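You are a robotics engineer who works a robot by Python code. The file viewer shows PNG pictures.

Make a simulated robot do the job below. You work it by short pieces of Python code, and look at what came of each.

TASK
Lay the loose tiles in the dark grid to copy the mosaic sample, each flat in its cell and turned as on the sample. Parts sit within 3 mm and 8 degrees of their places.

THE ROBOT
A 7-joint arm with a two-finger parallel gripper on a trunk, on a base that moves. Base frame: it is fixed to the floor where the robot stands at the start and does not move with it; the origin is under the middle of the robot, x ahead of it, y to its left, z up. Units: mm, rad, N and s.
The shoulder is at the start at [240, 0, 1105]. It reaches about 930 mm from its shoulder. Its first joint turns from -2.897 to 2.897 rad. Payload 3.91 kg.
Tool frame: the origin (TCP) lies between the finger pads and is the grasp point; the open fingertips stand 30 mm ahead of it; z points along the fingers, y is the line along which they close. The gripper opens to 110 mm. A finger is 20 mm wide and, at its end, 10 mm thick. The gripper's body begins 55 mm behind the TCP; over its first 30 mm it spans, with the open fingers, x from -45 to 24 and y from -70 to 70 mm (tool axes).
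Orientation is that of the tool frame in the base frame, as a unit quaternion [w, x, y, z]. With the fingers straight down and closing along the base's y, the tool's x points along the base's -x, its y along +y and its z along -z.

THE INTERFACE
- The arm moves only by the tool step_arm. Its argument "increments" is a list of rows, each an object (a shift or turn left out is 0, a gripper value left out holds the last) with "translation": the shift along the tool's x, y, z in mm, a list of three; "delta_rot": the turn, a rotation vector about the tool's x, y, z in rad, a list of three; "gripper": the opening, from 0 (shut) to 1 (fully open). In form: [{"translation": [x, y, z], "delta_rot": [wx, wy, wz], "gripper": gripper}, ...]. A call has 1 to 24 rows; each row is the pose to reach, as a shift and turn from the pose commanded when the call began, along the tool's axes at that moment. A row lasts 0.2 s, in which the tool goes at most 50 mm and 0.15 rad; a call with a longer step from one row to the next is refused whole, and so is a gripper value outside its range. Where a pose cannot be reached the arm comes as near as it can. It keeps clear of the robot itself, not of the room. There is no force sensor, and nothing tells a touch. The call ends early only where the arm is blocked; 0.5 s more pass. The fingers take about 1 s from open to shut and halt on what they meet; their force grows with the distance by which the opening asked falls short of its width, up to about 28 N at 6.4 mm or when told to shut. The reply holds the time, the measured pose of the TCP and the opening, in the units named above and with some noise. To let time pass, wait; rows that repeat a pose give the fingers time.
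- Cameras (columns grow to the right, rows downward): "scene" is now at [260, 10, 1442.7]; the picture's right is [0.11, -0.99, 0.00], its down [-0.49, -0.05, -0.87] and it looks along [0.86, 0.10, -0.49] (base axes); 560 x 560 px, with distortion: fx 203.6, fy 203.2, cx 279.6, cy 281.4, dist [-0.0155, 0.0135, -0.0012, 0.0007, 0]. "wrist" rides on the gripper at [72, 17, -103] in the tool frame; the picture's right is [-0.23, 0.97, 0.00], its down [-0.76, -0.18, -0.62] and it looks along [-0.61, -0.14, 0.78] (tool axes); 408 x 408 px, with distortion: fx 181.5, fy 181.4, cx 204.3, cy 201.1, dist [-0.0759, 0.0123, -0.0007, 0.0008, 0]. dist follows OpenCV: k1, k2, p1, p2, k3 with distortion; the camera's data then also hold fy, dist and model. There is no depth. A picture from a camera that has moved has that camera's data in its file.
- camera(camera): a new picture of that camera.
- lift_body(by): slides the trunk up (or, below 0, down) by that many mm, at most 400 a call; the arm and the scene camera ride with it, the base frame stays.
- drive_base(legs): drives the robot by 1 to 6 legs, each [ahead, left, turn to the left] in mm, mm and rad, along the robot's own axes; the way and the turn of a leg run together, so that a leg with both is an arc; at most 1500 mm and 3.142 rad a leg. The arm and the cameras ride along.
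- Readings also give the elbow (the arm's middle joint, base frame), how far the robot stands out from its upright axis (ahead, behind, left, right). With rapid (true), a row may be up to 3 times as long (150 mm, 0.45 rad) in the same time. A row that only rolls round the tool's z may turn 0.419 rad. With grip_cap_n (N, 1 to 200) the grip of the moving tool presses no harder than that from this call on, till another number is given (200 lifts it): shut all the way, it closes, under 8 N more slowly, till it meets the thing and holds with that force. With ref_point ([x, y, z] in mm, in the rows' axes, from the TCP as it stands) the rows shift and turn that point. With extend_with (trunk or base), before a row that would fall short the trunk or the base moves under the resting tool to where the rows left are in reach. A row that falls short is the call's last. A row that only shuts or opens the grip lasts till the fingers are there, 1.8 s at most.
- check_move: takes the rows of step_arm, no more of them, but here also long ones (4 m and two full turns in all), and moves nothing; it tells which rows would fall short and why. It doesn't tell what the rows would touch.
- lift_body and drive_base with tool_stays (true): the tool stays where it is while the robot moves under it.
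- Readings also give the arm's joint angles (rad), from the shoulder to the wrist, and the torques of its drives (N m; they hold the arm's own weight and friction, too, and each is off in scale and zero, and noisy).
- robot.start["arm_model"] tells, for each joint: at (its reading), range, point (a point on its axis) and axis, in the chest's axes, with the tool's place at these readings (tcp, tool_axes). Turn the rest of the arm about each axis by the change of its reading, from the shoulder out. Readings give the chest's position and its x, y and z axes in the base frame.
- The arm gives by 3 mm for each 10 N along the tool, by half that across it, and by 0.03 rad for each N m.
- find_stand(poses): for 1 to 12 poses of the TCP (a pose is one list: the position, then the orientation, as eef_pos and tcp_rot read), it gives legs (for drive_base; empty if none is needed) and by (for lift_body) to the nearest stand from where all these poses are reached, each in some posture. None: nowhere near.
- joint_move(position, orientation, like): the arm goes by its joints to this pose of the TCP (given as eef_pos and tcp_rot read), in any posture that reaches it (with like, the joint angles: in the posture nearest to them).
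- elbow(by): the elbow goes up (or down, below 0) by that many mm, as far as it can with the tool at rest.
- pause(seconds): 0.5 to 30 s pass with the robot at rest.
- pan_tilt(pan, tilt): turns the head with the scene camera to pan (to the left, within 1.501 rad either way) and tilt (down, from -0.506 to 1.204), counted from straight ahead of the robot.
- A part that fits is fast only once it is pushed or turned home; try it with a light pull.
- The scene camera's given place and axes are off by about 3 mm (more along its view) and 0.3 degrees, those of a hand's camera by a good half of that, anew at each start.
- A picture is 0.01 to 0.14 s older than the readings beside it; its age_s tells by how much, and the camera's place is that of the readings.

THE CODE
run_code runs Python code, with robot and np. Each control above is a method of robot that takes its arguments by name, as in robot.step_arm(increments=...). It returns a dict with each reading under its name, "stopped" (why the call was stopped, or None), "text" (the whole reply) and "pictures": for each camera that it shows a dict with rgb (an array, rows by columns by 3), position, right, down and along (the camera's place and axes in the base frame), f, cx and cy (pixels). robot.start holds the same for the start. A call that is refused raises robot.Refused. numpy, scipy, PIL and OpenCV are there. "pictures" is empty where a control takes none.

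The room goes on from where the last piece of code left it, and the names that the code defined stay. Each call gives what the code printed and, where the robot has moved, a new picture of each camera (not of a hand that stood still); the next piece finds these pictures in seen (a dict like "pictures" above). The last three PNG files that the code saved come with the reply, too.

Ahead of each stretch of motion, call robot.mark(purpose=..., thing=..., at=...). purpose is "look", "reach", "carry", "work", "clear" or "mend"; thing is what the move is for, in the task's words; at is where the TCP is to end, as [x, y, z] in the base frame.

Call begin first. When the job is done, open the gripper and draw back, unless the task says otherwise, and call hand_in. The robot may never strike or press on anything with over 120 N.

Request:
begin()

```text
The code runs in /workdir/runs/start0.
time_s: 0.0
eef_pos: [423.5, 244.8, 1141.5]
tcp_rot: [0.0, 0.0, 1.0, 0.0]
finger_gap: 110.1
joint angles: [-2.005, 1.705, 0.887, 2.203, 1.014, 2.011, 2.77]
joint torques: [-0.62, 12.55, -6.31, -3.51, -0.13, 0.02, 0.01]
elbow: [115.3, 329.6, 1175.0]
trunk travel left (down, up): [-620.0, 62.0]
robot x, y, heading: [-0.1, -1.8, 0.0]
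stands out: [471.0, 340.0, 405.0, 340.0]
chest position: [140.8, 0.3, 1106.0]
chest axes: [[1.0, 0.0, 0.0], [0.0, 1.0, 0.0], [0.0, 0.0, 1.0]]
head pan, tilt: [0.11, 0.517]
at 0 s; pictures: scene, wrist
```

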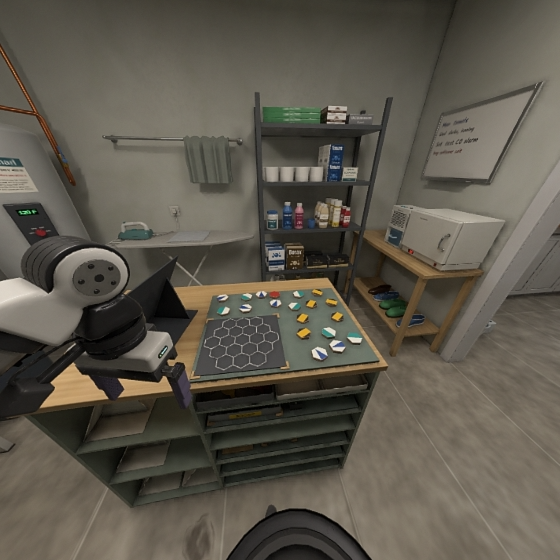

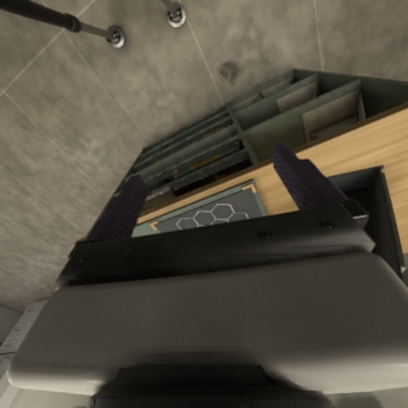

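```python
from PIL import Image
import cv2
print(robot.start.keys())
print(robot.start['arm_model'])
p=robot.start['pictures']['scene']
print({k:v for k,v in p.items() if k!='rgb'})
print({k:v for k,v in robot.start['pictures']['wrist'].items() if k!='rgb'})
im=p['rgb']
Image.fromarray(im[240:420,110:400]).resize((1450,900),Image.LANCZOS).save('a.png')
print(robot.start['text'])
```

```text
dict_keys(['stopped', 'text', 'time_s', 'eef_pos', 'tcp_rot', 'finger_gap', 'joint angles', 'joint torques', 'elbow', 'trunk travel left (down, up)', 'robot x, y, heading', 'stands out', 'chest position', 'chest axes', 'head pan, tilt', 'pictures', 'arm_model'])
{'at': [-2.00591, 1.70536, 0.88715, 2.20278, 1.01439, 2.00992, 2.76984], 'range': [[-2.86234, 2.86234], [-1.15192, 2.16421], [-2.56563, 2.56563], [0.03491, 2.56563], [-2.86234, 2.86234], [-2.00713, 2.00713], [-3.00197, 3.00197]], 'point': [[100.0, 0.0, 100.0], [100.0, 0.0, 0.0], [54.9, 97.0, 14.5], [-24.3, 332.3, 70.4], [76.3, 325.2, 136.3], [282.6, 244.6, 240.5], [282.7, 244.6, 170.5]], 'axis': [[0.0, 0.0, -1.0], [0.9068, 0.4215, 0.0], [-0.4177, 0.8986, 0.1342], [0.5289, 0.3606, -0.7683], [0.8429, -0.3292, 0.4257], [0.3637, 0.9315, 0.0001], [0.0006, -0.0001, -1.0]], 'slides': [False, False, False, False, False, False, False], 'tcp': [282.7, 244.6, 35.5], 'tool_axes': [[-1.0, 0.0006, -0.0006], [0.0006, 1.0, -0.0001], [0.0006, -0.0001, -1.0]]}
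{'position': array([ 260. ,   10. , 1442.7]), 'right': array([ 0.1098, -0.994 ,  0.    ]), 'down': array([-0.4916, -0.0543, -0.8691]), 'along': array([ 0.8639,  0.0954, -0.4946]), 'f': 203.6, 'cx': 279.6, 'cy': 281.4, 'fy': 203.2, 'dist': array([-0.0155,  0.0135, -0.0012,  0.0007,  0.    ]), 'model': 'radial', 'age_s': 0.12}
{'position': array([ 350.4,  261.4, 1243.6]), 'right': array([ 2.271e-01,  9.739e-01, -3.000e-04]), 'down': array([ 0.7616, -0.1773,  0.6234]), 'along': array([ 0.6071, -0.1418, -0.7819]), 'f': 181.5, 'cx': 204.3, 'cy': 201.1, 'fy': 181.4, 'dist': array([-0.0759,  0.0123, -0.0007,  0.0008,  0.    ]), 'model': 'radial', 'age_s': 0.122}
time_s: 0.0
eef_pos: [423.5, 244.8, 1141.5]
tcp_rot: [0.0, 0.0, 1.0, 0.0]
finger_gap: 110.1
joint angles: [-2.005, 1.705, 0.887, 2.203, 1.014, 2.011, 2.77]
joint torques: [-0.62, 12.55, -6.31, -3.51, -0.13, 0.02, 0.01]
elbow: [115.3, 329.6, 1175.0]
trunk travel left (down, up): [-620.0, 62.0]
robot x, y, heading: [-0.1, -1.8, 0.0]
stands out: [471.0, 340.0, 405.0, 340.0]
chest position: [140.8, 0.3, 1106.0]
chest axes: [[1.0, 0.0, 0.0], [0.0, 1.0, 0.0], [0.0, 0.0, 1.0]]
head pan, tilt: [0.11, 0.517]
at 0 s; pictures: a.png
```

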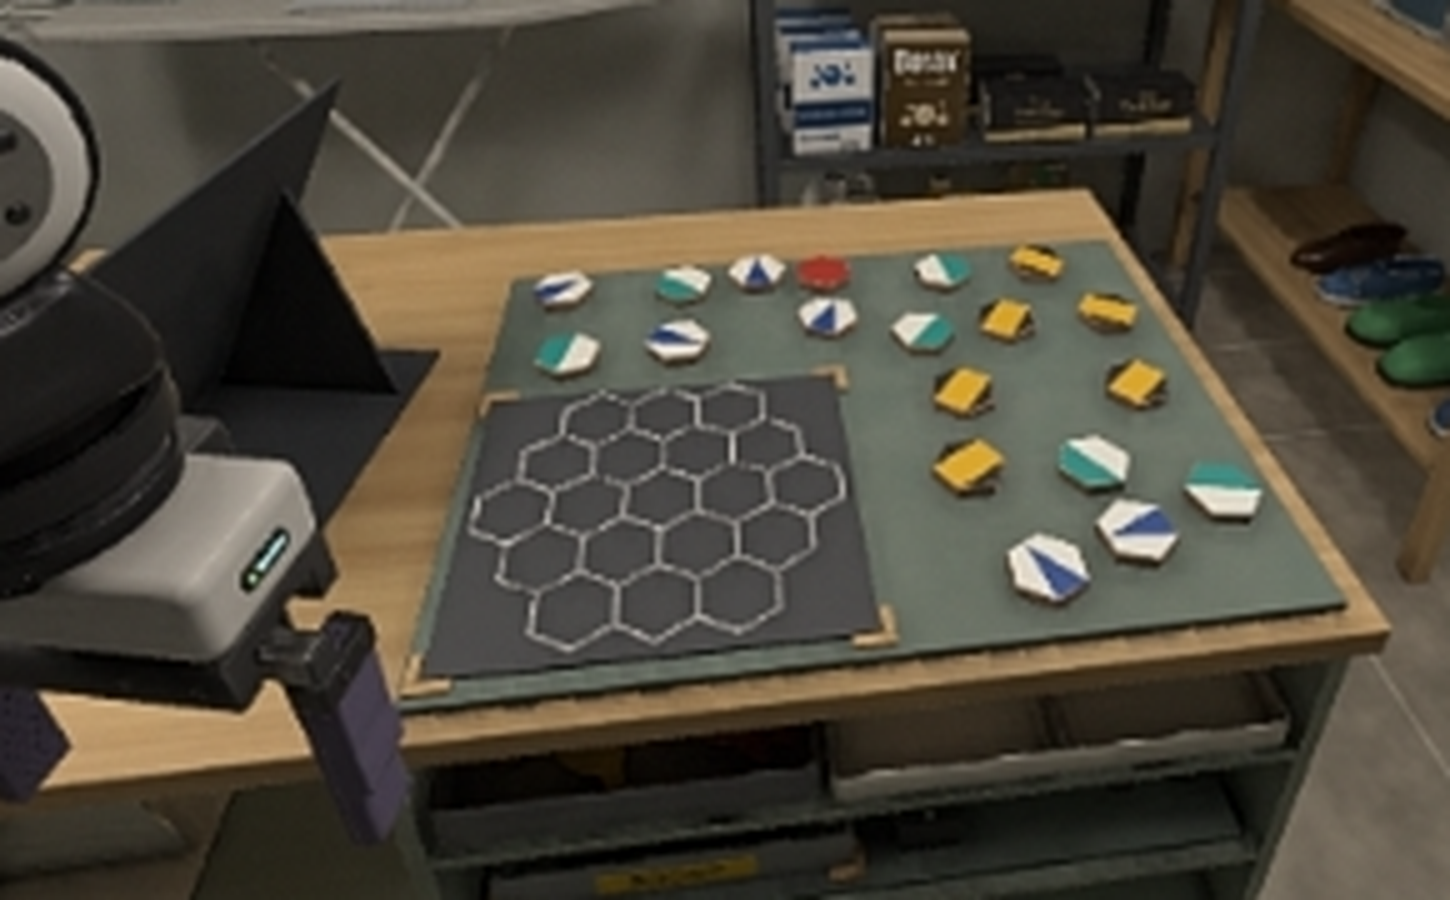

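```python
from scipy.spatial.transform import Rotation as Rot
def K_of(p): return np.array([[p['f'],0,p['cx']],[0,p.get('fy',p['f']),p['cy']],[0,0,1.]])
def R_of(p):
    R=np.array([p['right'],p['down'],p['along']],float).T
    u,s,vt=np.linalg.svd(R); return u@vt
def rays(p,uv):
    uv=np.array(uv,float).reshape(-1,1,2)
    n=cv2.undistortPointsIter(uv,K_of(p),np.array(p['dist'],float),None,None,(3,50,1e-9)).reshape(-1,2)
    d=np.c_[n,np.ones(len(n))]@R_of(p).T
    return d/np.linalg.norm(d,axis=1)[:,None]
def onz(p,uv,z):
    d=rays(p,uv); o=np.array(p['position'],float)
    return o+d*((z-o[2])/d[:,2])[:,None]
def proj(p,X):
    X=np.array(X,float).reshape(-1,3)
    c=(X-np.array(p['position']))@R_of(p)
    x=c[:,0]/c[:,2]; y=c[:,1]/c[:,2]; k1,k2,p1,p2,k3=p['dist']
    r2=x*x+y*y; f=1+k1*r2+k2*r2*r2+k3*r2**3
    xd=x*f+2*p1*x*y+p2*(r2+2*x*x); yd=y*f+p1*(r2+2*y*y)+2*p2*x*y
    return np.c_[p['f']*xd+p['cx'],p.get('fy',p['f'])*yd+p['cy']]
def tri(obs):
    A=np.zeros((3,3));b=np.zeros(3)
    for p,uv in obs:
        d=rays(p,uv)[0];M=np.eye(3)-np.outer(d,d);A+=M;b+=M@np.array(p['position'])
    X=np.linalg.solve(A,b)
    return X,[np.round(proj(p,X)[0]-uv,1) for p,uv in obs]
def crop(p,x0,y0,x1,y1,s,name):
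    im=p['rgb'] if isinstance(p,dict) else p
    Image.fromarray(im[y0:y1,x0:x1]).resize((int((x1-x0)*s),int((y1-y0)*s)),Image.BICUBIC).save(name)
S0=robot.start['pictures']['scene'];W0=robot.start['pictures']['wrist']
crop(W0,120,140,408,290,5,'a.png')
crop(S0,110,250,300,400,7,'b.png')
```

```text
at 0 s; pictures: a.png, b.png
```

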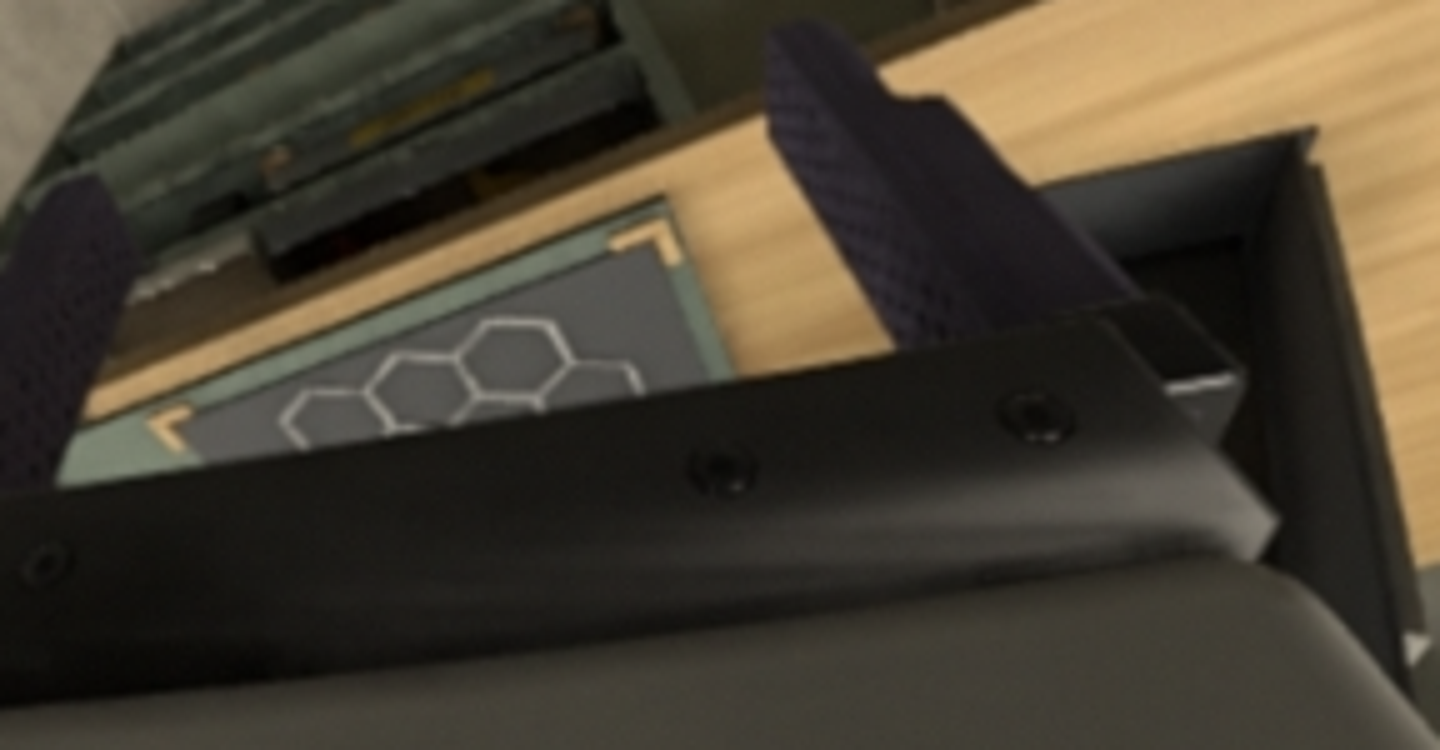

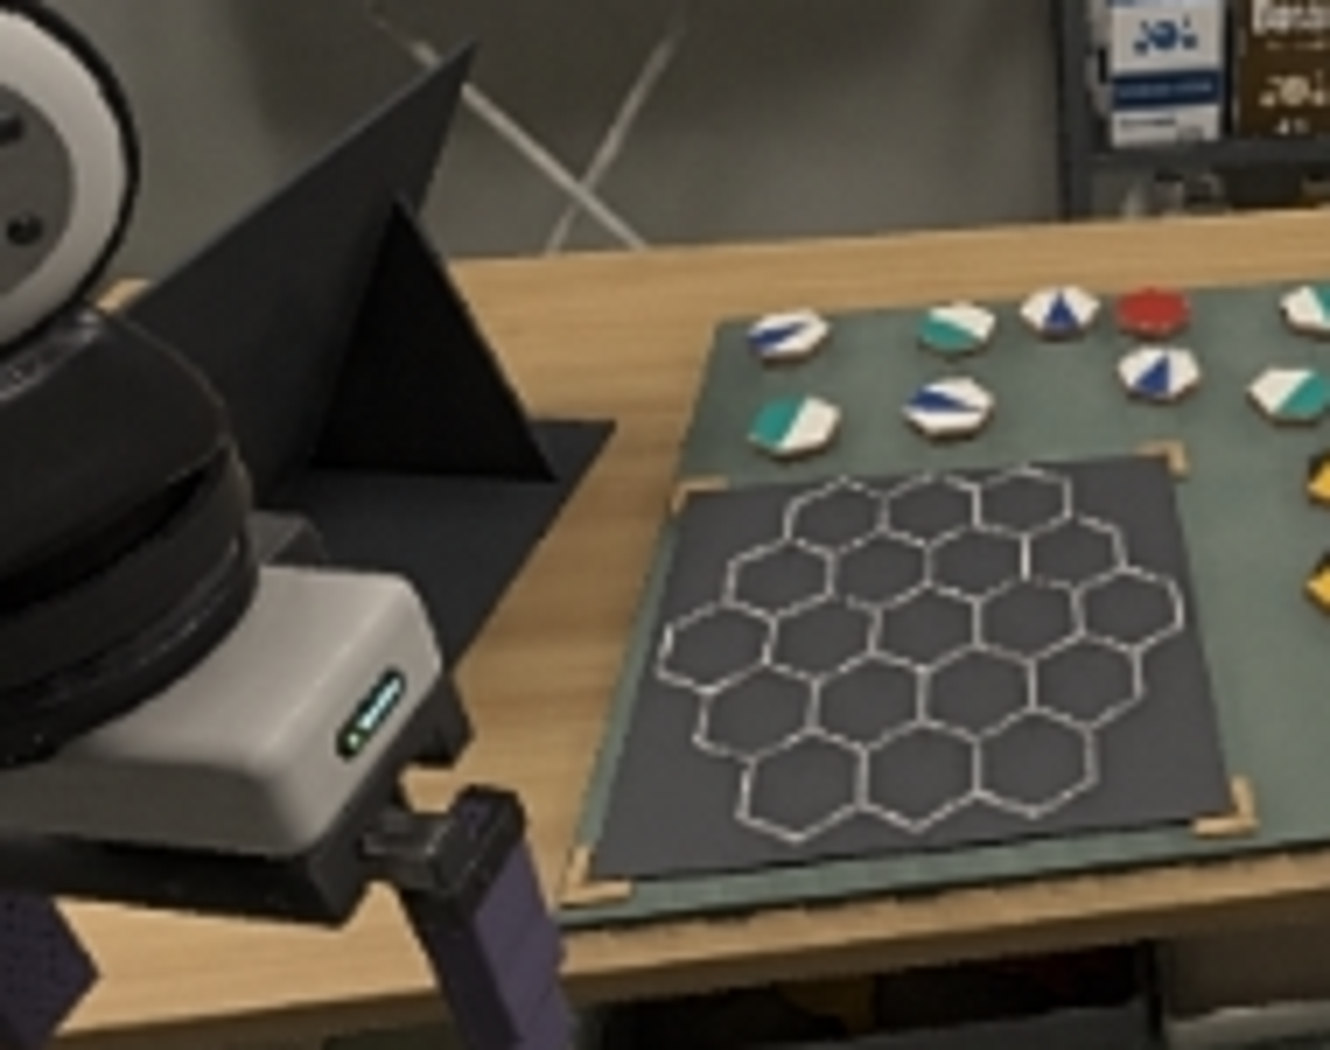

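```python
def w(x,y): return (120+(x+.5)/5-.5,140+(y+.5)/5-.5)
def s(x,y): return (110+(x+.5)/7-.5,250+(y+.5)/7-.5)
for a,b in [((668,222),(566,897)),((152,416),(1254,822)),((550,322),(745,820)),((484,320),(797,840)),((394,356),(915,827)),((307,391),(1038,813))]:
    print(tri([(W0,w(*a)),(S0,s(*b))]))
```

```text
(array([614.87278412, 322.75409082, 878.56022895]), [array([0.6, 1.8]), array([-0.2,  1.7])])
(array([680.14159916,  27.01652329, 883.87582847]), [array([0.7, 2.2]), array([0.2, 2.3])])
(array([659.40302432, 258.06022543, 882.97084025]), [array([0.5, 1.4]), array([0. , 1.3])])
(array([642.66782871, 226.08532754, 894.07840873]), [array([0.7, 1.9]), array([-0. ,  1.7])])
(array([655.05340186, 176.19999442, 894.56806265]), [array([0.6, 1.7]), array([0. , 1.6])])
(array([670.05995996, 123.83289872, 892.80918329]), [array([0.6, 1.5]), array([0.1, 1.5])])
at 0 s; pictures: none, as the robot has not moved
```

```python
def ortho(p,x0,x1,y0,y1,z,res=1.0,interp=cv2.INTER_CUBIC):
    # top view: up = +x, left = +y
    xs=np.arange(x1,x0,-res); ys=np.arange(y1,y0,-res)
    X,Y=np.meshgrid(xs,ys,indexing='ij')
    P=np.c_[X.ravel(),Y.ravel(),np.full(X.size,z)]
    uv=proj(p,P).astype(np.float32)
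    front=((P-np.array(p['position']))@np.array(p['along']))>20
    uv[~front]=-10
    return cv2.remap(p['rgb'],uv[:,0].reshape(X.shape),uv[:,1].reshape(X.shape),interp)
o=ortho(S0,500,1300,-400,900,885,1.0)
Image.fromarray(o).save('a.png')
for n,uv in dict(base_corner=s(614,422),sup=s(555,480),sup2=s(315,465),tfr=(388,366),tbr=(328,278),tfl=(30,411),tbl=(125,290)).items():
    print(n,onz(S0,uv,880).round())
for z in (1100,1150,1200): print(onz(S0,s(474,42),z).round())
for n,uv in dict(a=w(1315,130),b=w(1320,165),c=w(1420,650),d=w(1040,190)).items():
    print(n,onz(W0,uv,880).round())
```

```text
base_corner [[944. 458. 880.]]
sup [[885. 467. 880.]]
sup2 [[882. 622. 880.]]
tfr [[ 730. -291.  880.]]
tbr [[1313. -154.  880.]]
tfl [[487. 692. 880.]]
tbl [[1062.  911.  880.]]
[[1037.  549. 1100.]]
[[ 924.  470. 1150.]]
[[ 811.  392. 1200.]]
a [[624. 629. 880.]]
b [[646. 639. 880.]]
c [[1183.  927.  880.]]
d [[630. 499. 880.]]
at 0 s; pictures: a.png
```

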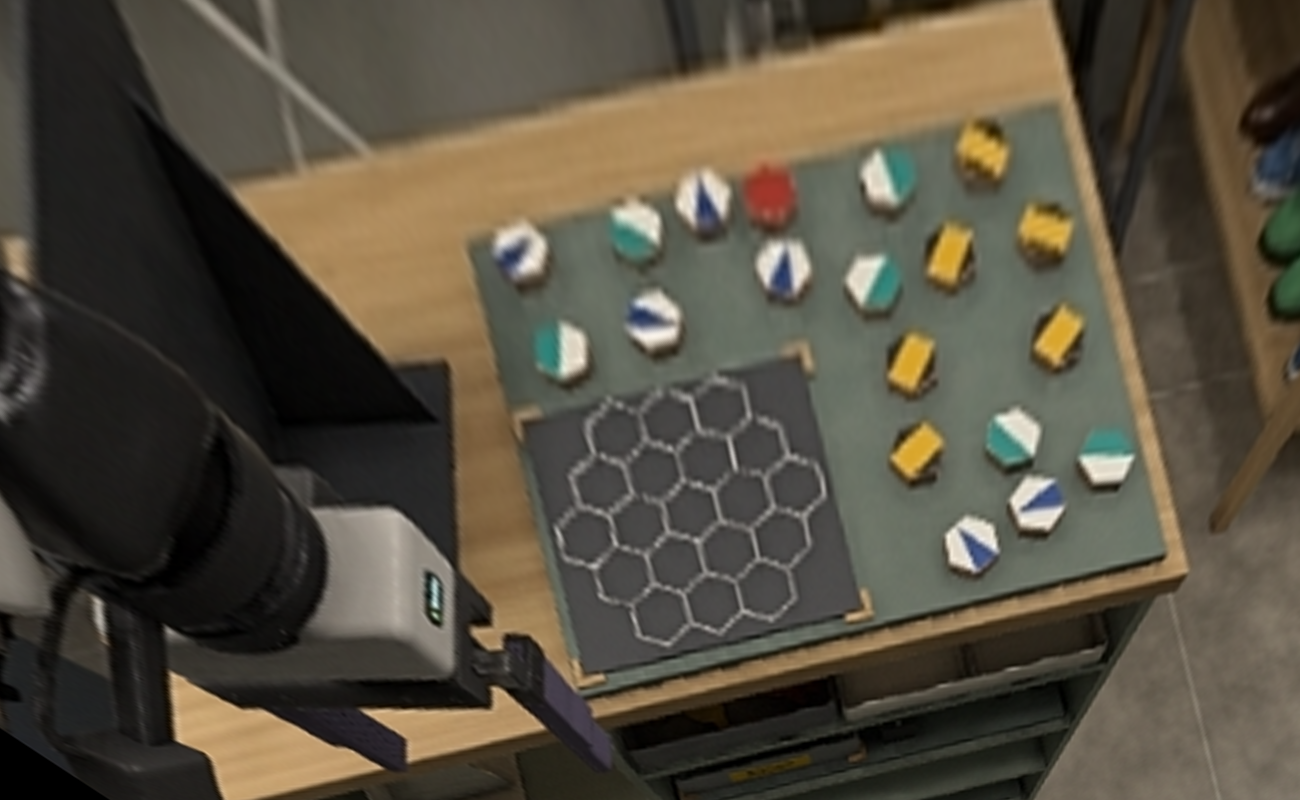

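```python
AM=robot.start['arm_model']
q_at=np.array(AM['at']);PT=np.array(AM['point']);AX=np.array(AM['axis']);AX/=np.linalg.norm(AX,axis=1)[:,None]
RNG=np.array(AM['range'])
def rodr(a,t):
    K=np.array([[0,-a[2],a[1]],[a[2],0,-a[0]],[-a[1],a[0],0]]);return np.eye(3)+np.sin(t)*K+(1-np.cos(t))*K@K
def fk(q,full=False):
    R=np.eye(3);t=np.zeros(3);pts=[];axs=[]
    for i in range(7):
        p=R@PT[i]+t;a=R@AX[i];pts.append(p);axs.append(a)
        Ri=rodr(a,q[i]-q_at[i]);R=Ri@R;t=Ri@(t-p)+p
    P=R@np.array(AM['tcp'])+t;Rt=R@np.array(AM['tool_axes']).T
    return (P,Rt,np.array(pts),np.array(axs)) if full else (P,Rt)
for q4 in (0.035,0.2,0.4,0.6,0.8,1.0,1.5,2.2,2.56):
    q=q_at.copy();q[3]=q4;P,Rt,pts,axs=fk(q,True);print(q4,np.linalg.norm(pts[5]-pts[1]).round())
P,Rt,pts,axs=fk(np.zeros(7),True);print(P.round(),Rt.round(2),pts.round(),axs.round(2),sep='\n')
fl=onz(S0,[(135,507),(345,468),(220,491)],0);print(fl.round())
ed=onz(S0,[(388,366),(200,391),(30,411)],880);print(ed.round())
for z in (200,300,400): print(onz(S0,[(290,510),(228,555),(372,555)],z).round())
crop(S0,0,330,420,560,3,'a.png')
```

```text
0.035 721.0
0.2 723.0
0.4 720.0
0.6 709.0
0.8 691.0
1.0 666.0
1.5 575.0
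2.2 389.0
2.56 274.0
[ 100.   -0. -925.]
[[-1.  0.  0.]
 [ 0.  1. -0.]
 [-0. -0. -1.]]
[[ 100.    0.  100.]
 [ 100.    0.    0.]
 [ 100.    0. -108.]
 [ 135.    0. -360.]
 [ 100.   -0. -475.]
 [ 100.    0. -720.]
 [ 100.   -0. -790.]]
[[ 0.  0. -1.]
 [-0. -1.  0.]
 [ 0.  0. -1.]
 [-0. -1. -0.]
 [ 0. -0. -1.]
 [ 0. -1.  0.]
 [ 0. -0. -1.]]
[[ 503.  741.    0.]
 [ 755. -296.    0.]
 [ 593.  353.    0.]]
[[ 730. -291.  880.]
 [ 582.  276.  880.]
 [ 487.  692.  880.]]
[[ 526.   -3.  200.]
 [ 397.  215.  200.]
 [ 458. -306.  200.]]
[[ 504.   -2.  300.]
 [ 386.  199.  300.]
 [ 442. -280.  300.]]
[[ 483.   -1.  400.]
 [ 375.  182.  400.]
 [ 426. -255.  400.]]
at 0 s; pictures: a.png
```

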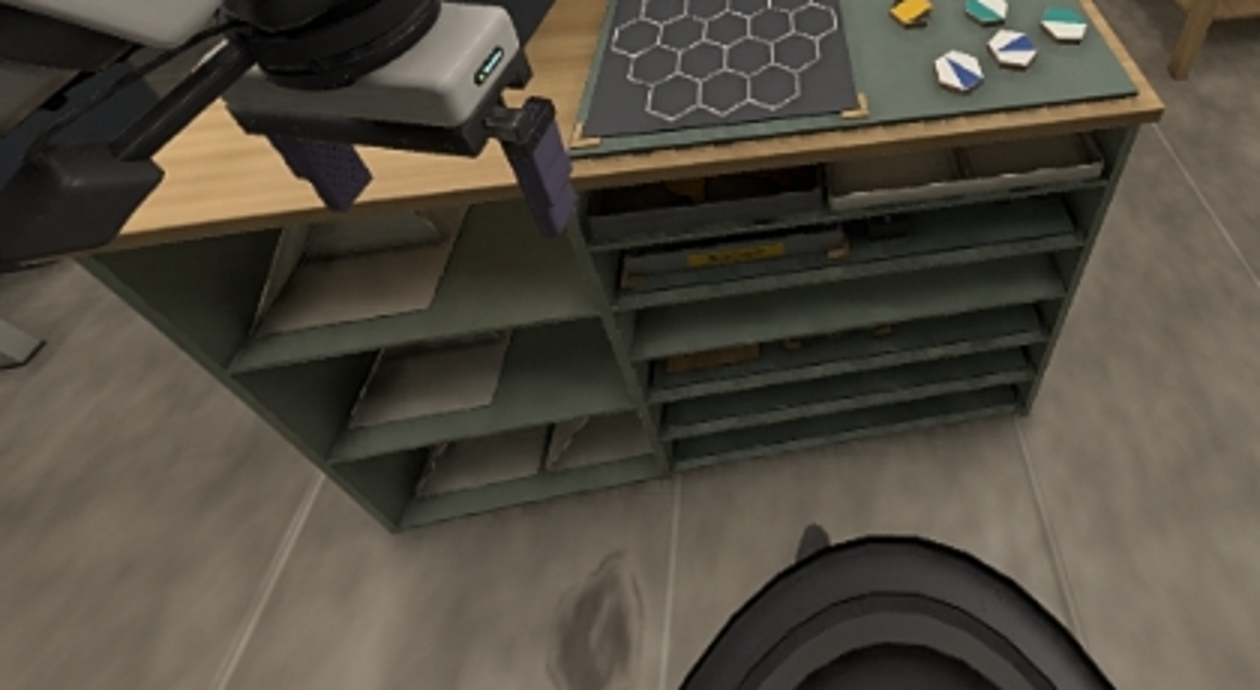

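```python
TH=np.radians(13.66)
U=np.array([np.cos(TH),np.sin(TH),0]);V=np.array([-np.sin(TH),np.cos(TH),0])
tgt=250*U-105*V
d=Rot.from_euler('z',-TH/2).apply(tgt)/np.sinc(TH/2/np.pi)
at=tgt+Rot.from_euler('z',TH).apply(robot.start['eef_pos'])
print(d,at)
robot.mark(purpose='reach',thing='loose tiles',at=[float(v) for v in at])
r=robot.drive_base(legs=[[float(d[0]),float(d[1]),float(TH)]])
print(r['text'])
```

```text
[261.3313331  -74.70067886   0.        ] [ 621.43438946  294.8992872  1141.5       ]
time_s: 2.2
eef_pos: [619.9, 295.3, 1141.6]
tcp_rot: [0.0, -0.119, 0.993, 0.0]
finger_gap: 110.1
joint angles: [-2.005, 1.705, 0.887, 2.203, 1.014, 2.011, 2.77]
joint torques: [-0.62, 12.39, -6.33, -3.56, -0.12, 0.06, 0.01]
elbow: [302.4, 306.0, 1176.8]
trunk travel left (down, up): [-620.0, 62.0]
robot x, y, heading: [266.7, -44.5, 0.241]
stands out: [471.0, 340.0, 405.0, 340.0]
chest position: [402.9, -9.4, 1105.8]
chest axes: [[0.9714, 0.2374, -0.0003], [-0.2374, 0.9714, 0.0], [0.0003, 0.0, 1.0]]
head pan, tilt: [0.11, 0.517]
at 2 s; pictures: scene, wrist
```

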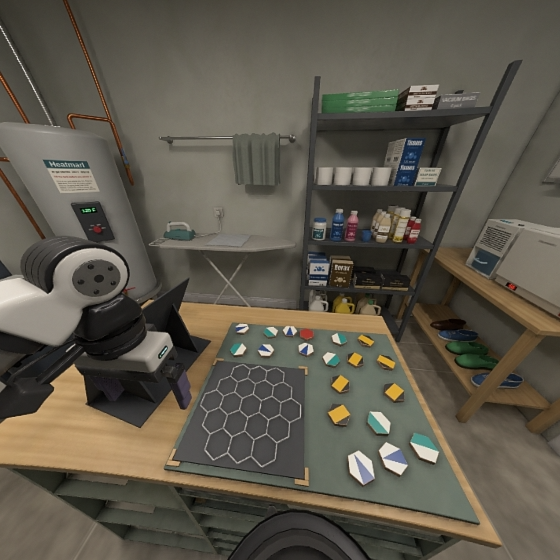

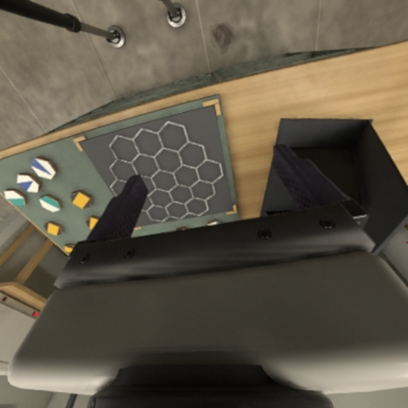

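```python
def snap(cam,n=4):
    ps=[robot.camera(camera=cam) for i in range(n)]
    p=dict(ps[0]['pictures'][cam])
    p['rgb']=np.clip(np.mean([q['pictures'][cam]['rgb'].astype(float) for q in ps],0)+.5,0,255).astype(np.uint8)
    for k in ('position','right','down','along'): p[k]=np.mean([q['pictures'][cam][k] for q in ps],0)
    p['eef']=np.mean([q['eef_pos'] for q in ps],0) if 'eef_pos' in ps[0] else None
    p['quat']=[q.get('tcp_rot') for q in ps]
    p['all_pos']=[q['pictures'][cam]['position'] for q in ps]
    p['r']={k:v for k,v in ps[-1].items() if k!='pictures'}
    return p
S1=snap('scene');W1=snap('wrist')
print({k:v for k,v in S1.items() if k!='rgb'})
print({k:v for k,v in W1.items() if k!='rgb'})
crop(S1,150,300,490,530,4,'a.png')
crop(W1,0,80,408,260,3.5,'b.png')
crop(S1,60,260,230,440,6,'c.png')
```

```text
{'position': array([ 517.7,   28.7, 1442.6]), 'right': array([ 3.426e-01, -9.395e-01, -1.000e-04]), 'down': array([-0.4649, -0.1695, -0.869 ]), 'along': array([ 0.8164,  0.2977, -0.4949]), 'f': 203.6, 'cx': 279.6, 'cy': 281.4, 'fy': 203.2, 'dist': array([-0.0155,  0.0135, -0.0012,  0.0007,  0.    ]), 'model': 'radial', 'age_s': 0.106, 'eef': None, 'quat': [None, None, None, None], 'all_pos': [array([ 517.7,   28.7, 1442.6]), array([ 517.7,   28.7, 1442.6]), array([ 517.7,   28.7, 1442.6]), array([ 517.7,   28.7, 1442.6])], 'r': {'stopped': None, 'text': 'taken', 'taken': ''}}
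{'position': array([ 544.5,  294.5, 1243.4]), 'right': array([-9.8e-03,  1.0e+00,  1.0e-04]), 'down': array([0.7824, 0.0076, 0.6228]), 'along': array([ 0.6228,  0.0063, -0.7824]), 'f': 181.5, 'cx': 204.3, 'cy': 201.1, 'fy': 181.4, 'dist': array([-0.0759,  0.0123, -0.0007,  0.0008,  0.    ]), 'model': 'radial', 'age_s': 0.108, 'eef': None, 'quat': [None, None, None, None], 'all_pos': [array([ 544.5,  294.5, 1243.4]), array([ 544.5,  294.5, 1243.4]), array([ 544.5,  294.5, 1243.4]), array([ 544.5,  294.5, 1243.4])], 'r': {'stopped': None, 'text': 'taken', 'taken': ''}}
at 2 s; pictures: a.png, b.png, c.png
```

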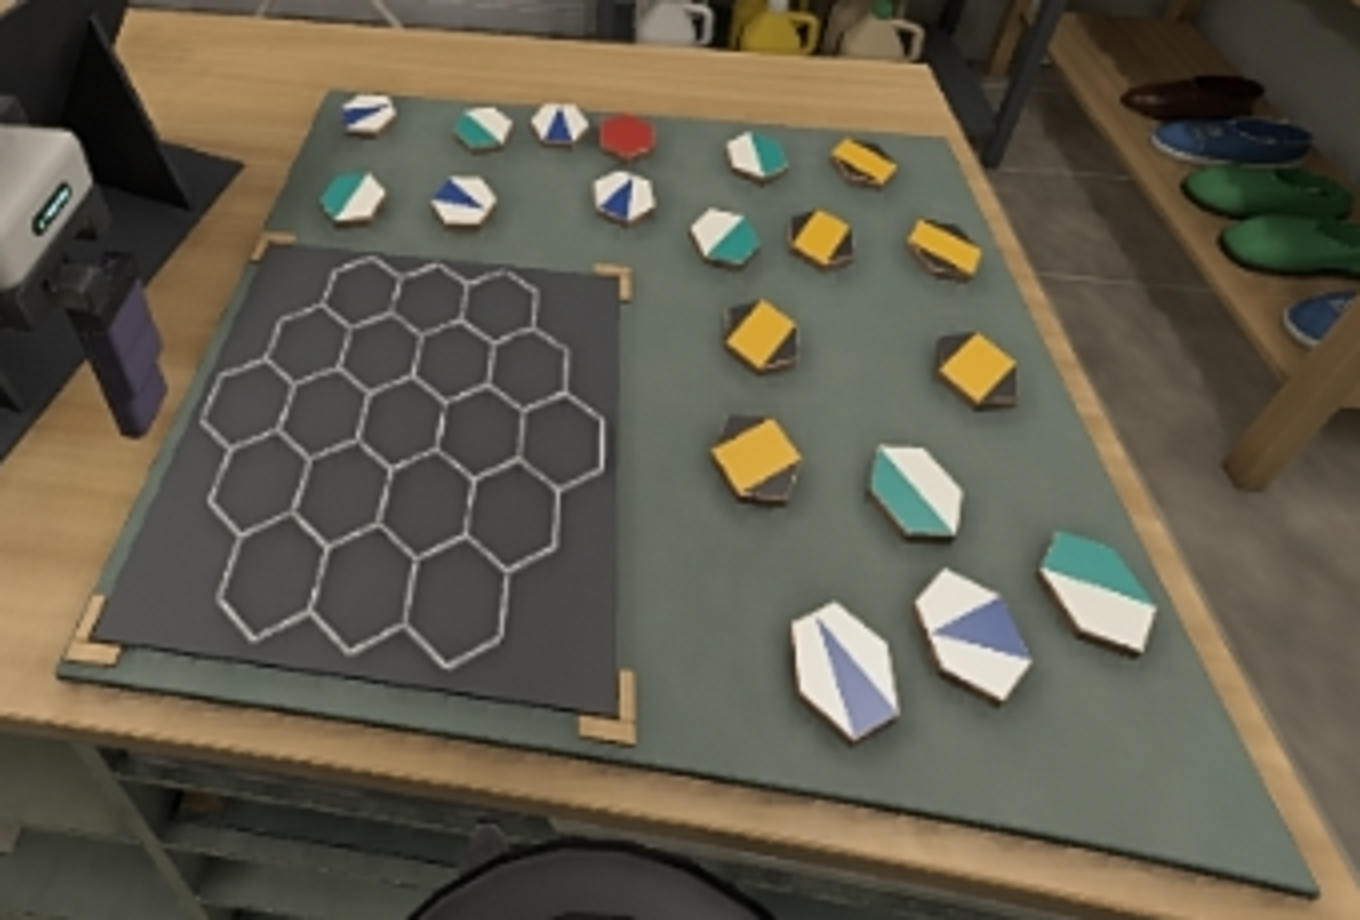

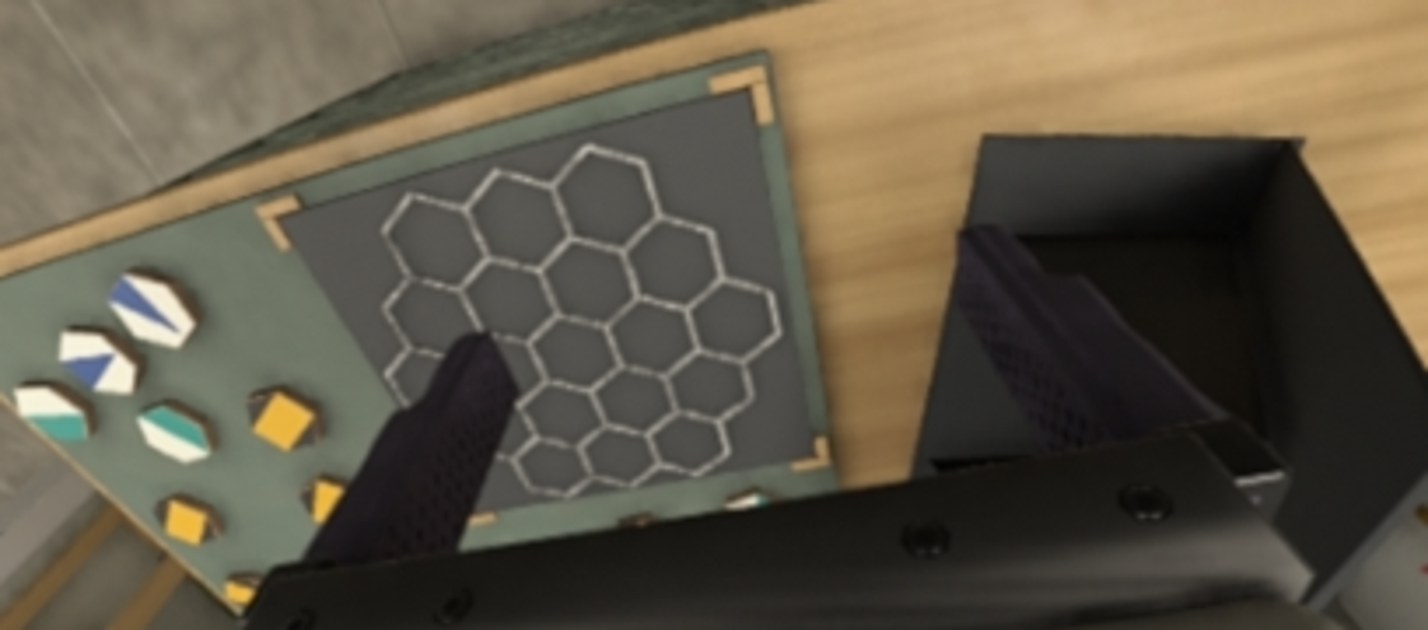

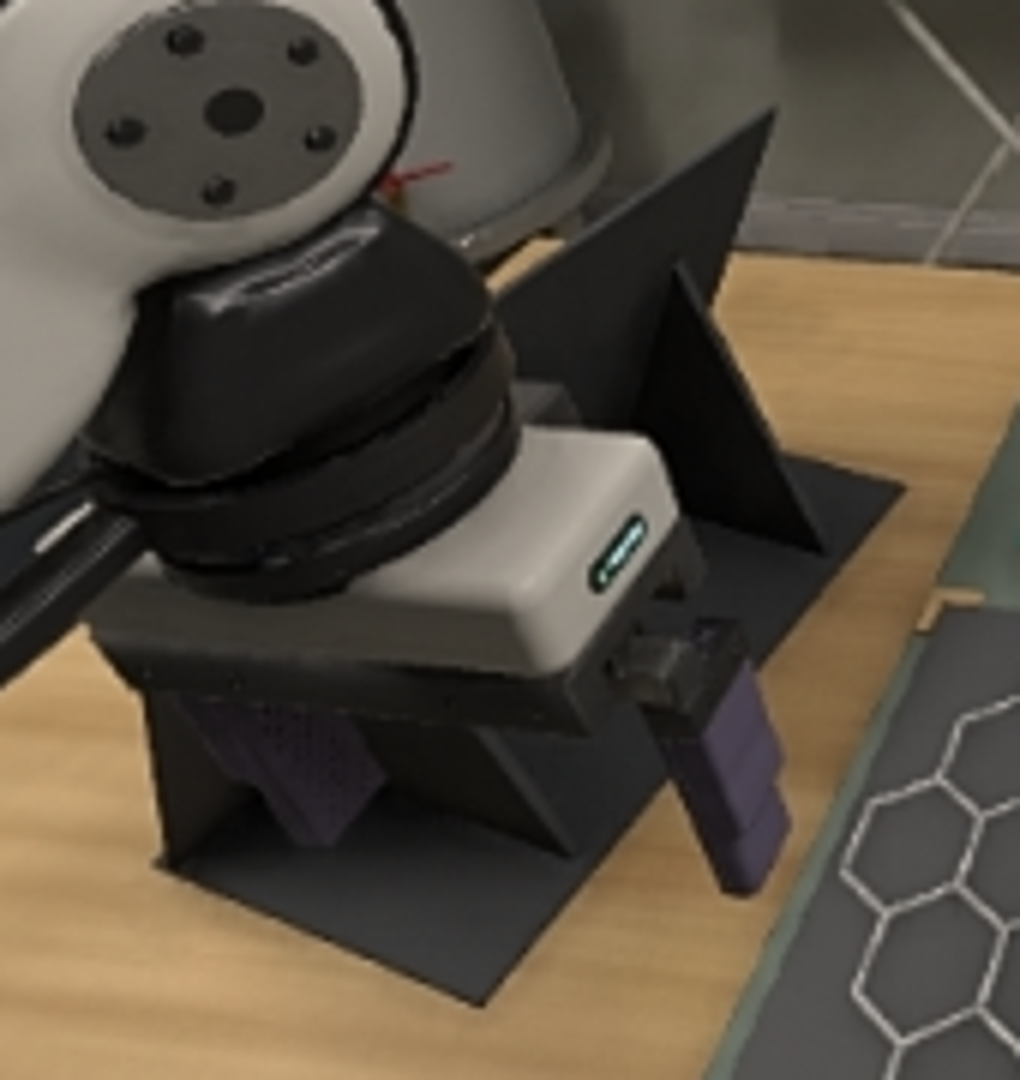

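```python
from scipy.optimize import least_squares
from scipy.ndimage import map_coordinates, gaussian_filter
def s1(x,y): return (150+(x+.5)/4-.5,300+(y+.5)/4-.5)
def s1c(x,y): return (60+(x+.5)/6-.5,260+(y+.5)/6-.5)
def w1(x,y): return (0+(x+.5)/3.5-.5,80+(y+.5)/3.5-.5)
print('top far',tri([(S0,s(474,42)),(S1,s1c(776,108))]))
print('base far R',tri([(S0,s(614,422)),(S1,s1c(906,488))]))
print('base near R',tri([(W1,w1(984,135)),(S1,s1c(482,1006))]))
print('base near L',tri([(W1,w1(1305,138)),(S1,s1c(152,863)),(W0,w(1317,128))]))
print('top near',tri([(W1,w1(1428,470)),(W0,w(1410,660))]))
for a,b,c in [((588,146),(255,640),(797,840)),((497,171),(351,653),(915,827)),((409,194),(447,666),(1038,813)),((700,474),(375,256),(845,478)),((568,496),(505,270),(1030,467))]:
    print(tri([(W1,w1(*a)),(S1,s1(*b))])[0].round(1),tri([(S0,s(*c)),(S1,s1(*b))])[0].round(1),tri([(W1,w1(*a)),(S1,s1(*b)),(S0,s(*c))]))
```

```text
top far (array([ 937.90553451,  479.69883841, 1143.54041281]), [array([0.1, 0.1]), array([-0.1, -0.1])])
base far R (array([935.02806754, 450.72849018, 886.86785158]), [array([0.3, 0.1]), array([-0.3, -0.2])])
base near R (array([636.30916953, 445.37987181, 873.05645197]), [array([-0.3,  2.8]), array([-1.6,  2.4])])
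base near L (array([628.766337  , 637.50190646, 873.38846899]), [array([-0.5,  2.6]), array([-1.5,  2.4]), array([0.5, 0.1])])
top near (array([ 662.03070238,  507.39180939, 1112.66109161]), [array([-3.6, -1.6]), array([2.5, 1.3])])
[640.8 227.2 891.3] [643.6 224.8 901.1] (array([640.51952827, 226.12090808, 899.52409963]), [array([-1. ,  3.9]), array([-1.5,  1.7]), array([-0.5,  1.2])])
[653.7 175.7 891.4] [656.4 175.  900.3] (array([653.15732989, 175.85879203, 899.20690232]), [array([-0.6,  3.7]), array([-1.6,  1.7]), array([-0.2,  1.2])])
[664.8 124.6 895.3] [668.4 123.6 902.2] (array([665.08855721, 124.48278625, 900.51489929]), [array([-0.5,  3.8]), array([-0.8,  2.2]), array([-0.6,  1.2])])
[885.5 287.  883.7] [873.9 278.2 909. ] (array([881.18418581, 284.41914959, 894.19596133]), [array([-0.4,  3.2]), array([-0.2,  0.7]), array([-0.5,  1.5])])
[905.1 182.1 889.5] [897.2 176.9 908.1] (array([905.16324302, 180.5125124 , 893.7869046 ]), [array([-0.3,  2.8]), array([0.6, 0.9]), array([-0.8,  1.3])])
at 2 s; pictures: none, as the robot has not moved
```

```python
# grid model in units of the pitch: a = away from the table's edge, b = to the left
CELLS=[]
for i,n in zip(range(-2,3),(3,4,5,4,3)):
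    for j in range(n): CELLS.append((i*np.sqrt(3)/2,(n-1)/2-j))
CELLS=np.array(CELLS)
HV=np.array([(np.cos(k*np.pi/3),np.sin(k*np.pi/3)) for k in range(6)])/np.sqrt(3)
ED={}
for ci,c in enumerate(CELLS):
    for k in range(6):
        a,b=c+HV[k],c+HV[(k+1)%6];key=tuple(np.round((a+b)/2,3)+0.)
        ED.setdefault(key,[a,b,[]])[2].append(ci)
EDG=list(ED.values());print(len(EDG))
def g2w(g,ab,dz=0):
    ab=np.array(ab,float).reshape(-1,2)*g[4];c,s_=np.cos(g[3]),np.sin(g[3])
    return np.c_[g[0]+c*ab[:,0]-s_*ab[:,1],g[1]+s_*ab[:,0]+c*ab[:,1],np.full(len(ab),g[2]+dz)]
def adj(p,x):
    q=dict(p);R=R_of(p);q['position']=np.array(p['position'])+R@x[:3];R2=R@Rot.from_rotvec(x[3:6]).as_matrix()
    q['right'],q['down'],q['along']=R2.T;return q
def meas_grid(p,g,mask=None,rng=3.0,skip=()):
    gray=p['rgb'].astype(float).mean(2);out=[]
    H,W_=gray.shape
    for a,b,cs in EDG:
        if any(c in skip for c in cs): continue
        for t in (0.33,0.67):
            ts=t+np.linspace(-.12,.12,7)
            uv=proj(p,g2w(g,a+(b-a)*ts[:,None]))
            if uv.min()<8 or uv[:,0].max()>W_-9 or uv[:,1].max()>H-9: continue
            if mask is not None and mask[np.round(uv[:,1]).astype(int),np.round(uv[:,0]).astype(int)].any(): continue
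            d=uv[-1]-uv[0];L=np.linalg.norm(d)/.24;d/=np.linalg.norm(d);n=np.array([-d[1],d[0]])
            hw=max(2.0,L*0.085)
            os_=np.arange(-rng-hw,rng+hw+.01,.1)
            pp=uv[:,None,:]+os_[None,:,None]*n
            pr=map_coordinates(gray,[pp[...,1],pp[...,0]],order=1).mean(0)
            sm=gaussian_filter(pr,hw*3);ok=np.abs(os_)<=rng
            k=np.argmax(np.where(ok,sm,-1));o=os_[k]
            if abs(o)>rng-.15: continue
            win=np.abs(os_-o)<=hw;pw=pr[win];bg=max(pw[0],pw[-1]);con=pw.max()-bg
            if con<25 or abs(pw[0]-pw[-1])>0.35*con: continue
            wt=np.clip(pw-bg-0.25*con,0,None);o=(wt*os_[win]).sum()/wt.sum()
            out.append(np.r_[a+(b-a)*t,uv[3]+o*n,n])
    return np.array(out).reshape(-1,6)
def gres(p,g,M): return ((proj(p,g2w(g,M[:,:2]))-M[:,2:4])*M[:,4:6]).sum(1)
def pnp(p,g,M,x0=None,prior=1e-3):
    f=lambda x:np.r_[gres(adj(p,x),g,M),prior*x[:3],prior*500*x[3:]]
    r=least_squares(f,np.zeros(6) if x0 is None else x0,loss='soft_l1',f_scale=.3,x_scale=[1,1,1,.002,.002,.002]);return r.x
def fit_cam(p,g,mask=None,rngs=(4,2.5,1.5),skip=()):
    x=np.zeros(6)
    for k,rg in enumerate(rngs):
        M=meas_grid(adj(p,x),g,mask,rg,skip);x=pnp(p,g,M,x,0.3 if k==0 else 1e-3)
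    return x,M
def draw(p,g,name,box=None,sc=3,extra=None):
    im=cv2.resize(p['rgb'],None,fx=sc,fy=sc,interpolation=cv2.INTER_CUBIC)
    if g is not None:
      for a,b,cs in EDG:
        uv=(proj(p,g2w(g,[a,b]))+.5)*sc-.5
        if np.abs(uv).max()<1e4: cv2.line(im,tuple(np.int32(uv[0]*16)),tuple(np.int32(uv[1]*16)),(255,0,0),1,cv2.LINE_AA,4)
    for P in (extra or []):
        uv=(proj(p,P)+.5)*sc-.5
        if np.abs(uv).max()<1e4: cv2.polylines(im,[np.int32(uv*16)],True,(255,0,255),1,cv2.LINE_AA,4)
    if box: im=im[box[1]*sc:box[3]*sc,box[0]*sc:box[2]*sc]
    Image.fromarray(im).save(name)
# rough grid per picture from hand-picked vertices
vv=np.array([CELLS[0]+HV[3],CELLS[1]+HV[3],CELLS[2]+HV[3],CELLS[16]+HV[0],CELLS[18]+HV[0]])
pk={'W1':[w1(*a) for a in [(588,146),(497,171),(409,194),(700,474),(568,496)]],'S1':[s1(*a) for a in [(255,640),(351,653),(447,666),(375,256),(505,270)]],'S0':[s(*a) for a in [(797,840),(915,827),(1038,813),(845,478),(1030,467)]]}
GG={};MM={}
for n,p in (('W1',W1),('S1',S1),('S0',S0)):
    P=onz(p,pk[n],893)
    r=least_squares(lambda x:(g2w([x[0],x[1],893,x[2],x[3]],vv)-P).ravel(),[780,200,TH,54]).x
    g=np.array([r[0],r[1],893,r[2],r[3]]);GG[n]=g
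    x,M=fit_cam(p,g,None,(2.5,2,1.5));MM[n]=M
    print(n,g.round(3),x[:3].round(1),np.degrees(x[3:]).round(2),len(M),gres(adj(p,x),g,M).std().round(3))
    if n!='S0': draw(adj(p,x),g,n+'.png',(60,80,260,240) if n=='W1' else (170,340,330,490),5)
```

```text
72
W1 [7.65379e+02 2.04933e+02 8.93000e+02 2.41000e-01 5.25100e+01] [-2.5 -4.  -1.2] [-0.54  0.42 -0.04] 123 0.076
S1 [7.77300e+02 2.05491e+02 8.93000e+02 2.40000e-01 5.30050e+01] [-1.5 -4.1 -0.7] [-0.23  0.17 -0.25] 144 0.07
S0 [7.82867e+02 2.04952e+02 8.93000e+02 2.25000e-01 5.36430e+01] [ -6.2  -6.5 -10.5] [-0.28  0.84  0.3 ] 128 0.11
at 2 s; pictures: W1.png, S1.png
```

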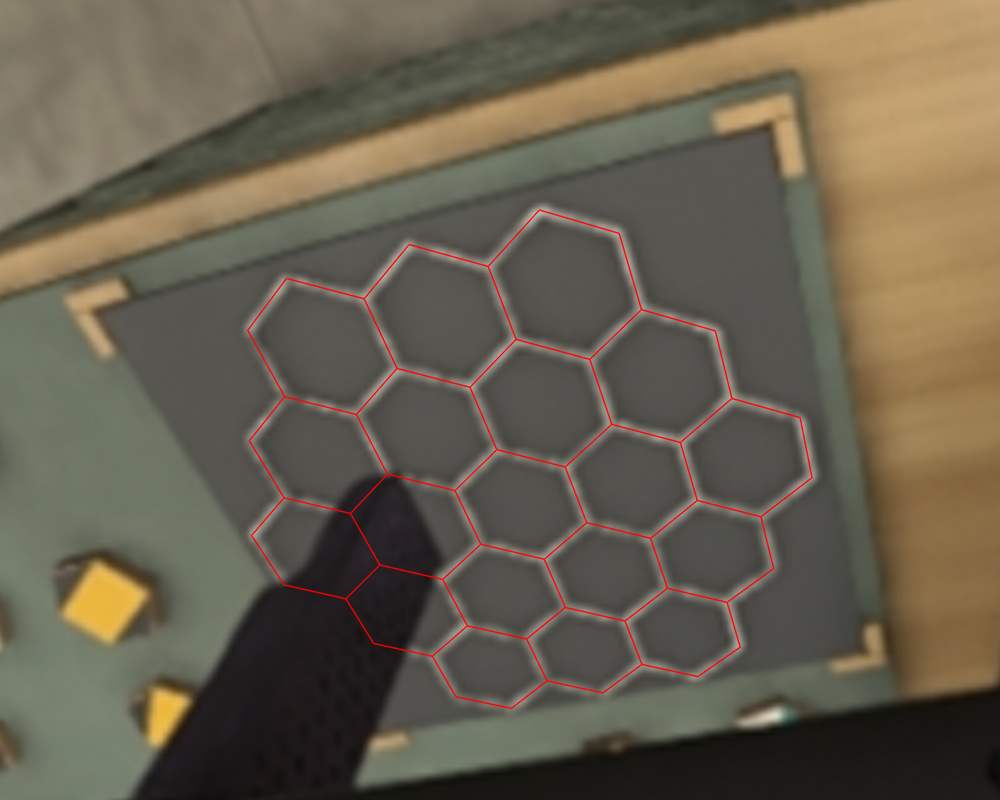

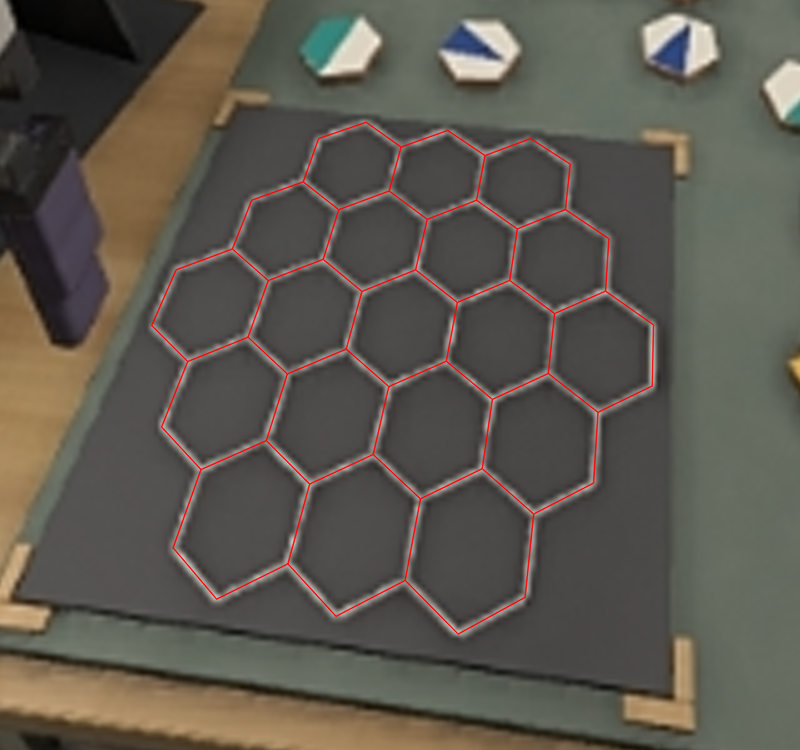

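```python
def q2R(q): return Rot.from_quat([q[1],q[2],q[3],q[0]]).as_matrix()
def R2q(R): x=Rot.from_matrix(R).as_quat();return [float(x[3]),float(x[0]),float(x[1]),float(x[2])]
LAST=r if isinstance(r,dict) else None
Rt0=q2R(robot.start['tcp_rot'])
CAMT=np.array([72,17,-103.]);CAMR=np.array([[-0.2271,0.9739,0],[-0.7616,-0.1773,-0.6234],[-0.6071,-0.1418,0.7819]]).T
u_,s_,vt=np.linalg.svd(CAMR);CAMR=u_@vt
def wcam(P,R):
    p=dict(W1);p['position']=P+R@CAMT;p['right'],p['down'],p['along']=(R@CAMR).T;return p
CH=np.array([402.9,-9.4,1105.8]);CR=Rot.from_euler('z',0.2397).as_matrix()
def fkw(q,CH=CH,CR=CR):
    P,R,pts,ax=fk(q,True);return CH+CR@P,CR@R,CH+pts@CR.T
qn=np.array([-2.005,1.705,0.887,2.203,1.014,2.011,2.77])
print(fkw(qn)[0])
BC=np.array([[785+dx,555+dy*.5,1014-dy*.866] for dx,dy in [(-135,0),(135,0),(-90,-135),(90,-135),(-90,135),(90,135),(0,0)]])
BN=np.array([0,.866,.5])
def cost(q,show=False):
    P,R,pts=fkw(q);p=wcam(P,R);c=(BC-p['position'])@R_of(p)
    xn=c[:,0]/np.maximum(c[:,2],20);yn=c[:,1]/np.maximum(c[:,2],20)
    pen=(np.clip(np.abs(xn)-1.05,0,None)**2).sum()+(np.clip(-yn-1.05,0,None)**2).sum()+(np.clip(yn+0.25,0,None)**2).sum()
    d=BC-p['position'];D=np.linalg.norm(d,axis=1);cs=-(d@BN)/D
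    q_=np.mean(D/np.maximum(cs,.05))/181
    tip=P+R@[0,0,30]
    clear=np.clip(130-((tip-BC[-1])@BN),0,None)**2+np.clip(pts[5][0]-560,0,None)**2
    if show: print(P.round(),R.round(2),pts.round(),'cam',p['position'].round(),cs.round(2),D.round(),proj(p,BC).round(),q_,sep='\n')
    return 50*pen+q_+0.15*((q-qn)**2*[1,1,1,.3,1,1,.5]).sum()+1e-3*clear
from scipy.optimize import minimize
bnds=[(a+.1,b-.1) for a,b in RNG];bnds[3]=(0.55,2.4)
best=None
for k in range(6):
    q0=np.clip(np.array([-1.5,1.8,1.2,.8,1.2,1.7,2.4])+np.random.randn(7)*.3,[b[0] for b in bnds],[b[1] for b in bnds])
    o=minimize(cost,q0,bounds=bnds,method='L-BFGS-B');print(o.fun.round(2),o.x.round(2))
    if best is None or o.fun<best.fun: best=o
cost(best.x,True);qL=best.x
```

```text
[ 619.46095576  295.1255643  1141.25325048]
4.67 [-1.5   1.84  1.11  0.55  1.07  1.91  2.03]
4.67 [-1.5   1.84  1.11  0.55  1.07  1.91  2.03]
4.72 [-1.51  1.81  1.17  0.55  0.86  1.91  2.39]
4.67 [-1.5   1.84  1.11  0.55  1.07  1.91  2.03]
4.75 [-1.56  1.8   1.2   0.65  1.11  1.91  2.9 ]
16.4 [ 1.15 -1.05 -2.47  1.2  -2.36 -1.53  2.48]
[ 686.  627. 1211.]
[[ 0.26 -0.75  0.6 ]
 [-0.85 -0.47 -0.23]
 [ 0.46 -0.46 -0.76]]
[[ 500.   14. 1206.]
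 [ 500.   14. 1106.]
 [ 482.  117. 1134.]
 [ 473.  358. 1215.]
 [ 481.  470. 1258.]
 [ 562.  674. 1368.]
 [ 605.  658. 1314.]]
cam
[ 630.  581. 1315.]
[0.57 0.41 0.8  0.54 0.41 0.36 0.51]
[303. 419. 217. 321. 425. 487. 340.]
[[317. 133.]
 [175.  96.]
 [293.  23.]
 [151.  23.]
 [282. 164.]
 [213. 139.]
 [233. 110.]]
4.335798878308187
at 2 s; pictures: none, as the robot has not moved
```

```python
def cost2(q): return cost(q)-0.11*((q-qn)**2*[1,1,1,.3,1,1,.5]).sum()
res=[]
for k in range(14):
    q0=np.clip(np.array([-1.5,1.8,1.2,.8,1.2,1.7,2.2])+np.random.randn(7)*.35,[b[0] for b in bnds],[b[1] for b in bnds])
    o=minimize(cost2,q0,bounds=bnds,method='L-BFGS-B');res.append(o);print(o.fun.round(2),o.x.round(2))
best=min(res,key=lambda o:o.fun)
cost(best.x,True)
```

```text
4.51 [-1.5   1.84  1.13  0.55  1.06  1.91  2.03]
4.63 [-1.53  1.87  1.4   0.56  0.85  1.91  2.9 ]
4.51 [-1.5   1.84  1.13  0.55  1.06  1.91  2.03]
4.84 [-1.63  1.85  1.36  0.73  0.9   1.8   2.9 ]
78.77 [ 2.76  2.06  0.75  2.4  -2.76 -0.15 -2.07]
4.63 [-1.53  1.87  1.4   0.56  0.85  1.91  2.9 ]
4.51 [-1.51  1.85  1.17  0.55  1.02  1.9   2.04]
4.51 [-1.51  1.84  1.15  0.55  1.04  1.9   2.04]
30.2 [ 2.03 -1.01  2.47  0.55  1.52  1.88 -2.85]
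4.51 [-1.5   1.84  1.13  0.55  1.06  1.91  2.03]
4.51 [-1.5   1.84  1.13  0.55  1.06  1.91  2.03]
46.43 [ 2.76 -1.05  2.43  2.12 -2.76  1.91 -2.9 ]
4.58 [-1.51  1.82  1.2   0.55  0.85  1.91  2.39]
46.43 [ 2.76 -1.05  2.43  2.12 -2.76  1.91 -2.9 ]
[ 686.  626. 1210.]
[[ 0.26 -0.76  0.6 ]
 [-0.85 -0.47 -0.23]
 [ 0.46 -0.45 -0.77]]
[[ 500.   14. 1206.]
 [ 500.   14. 1106.]
 [ 482.  117. 1134.]
 [ 473.  358. 1216.]
 [ 481.  470. 1259.]
 [ 562.  674. 1367.]
 [ 604.  658. 1314.]]
cam
[ 629.  581. 1315.]
[0.57 0.41 0.8  0.54 0.41 0.36 0.51]
[302. 419. 216. 321. 425. 486. 339.]
[[315. 133.]
 [174.  96.]
 [291.  23.]
 [149.  23.]
 [281. 164.]
 [212. 139.]
 [232. 110.]]
4.334926248271056
at 2 s; pictures: none, as the robot has not moved
```

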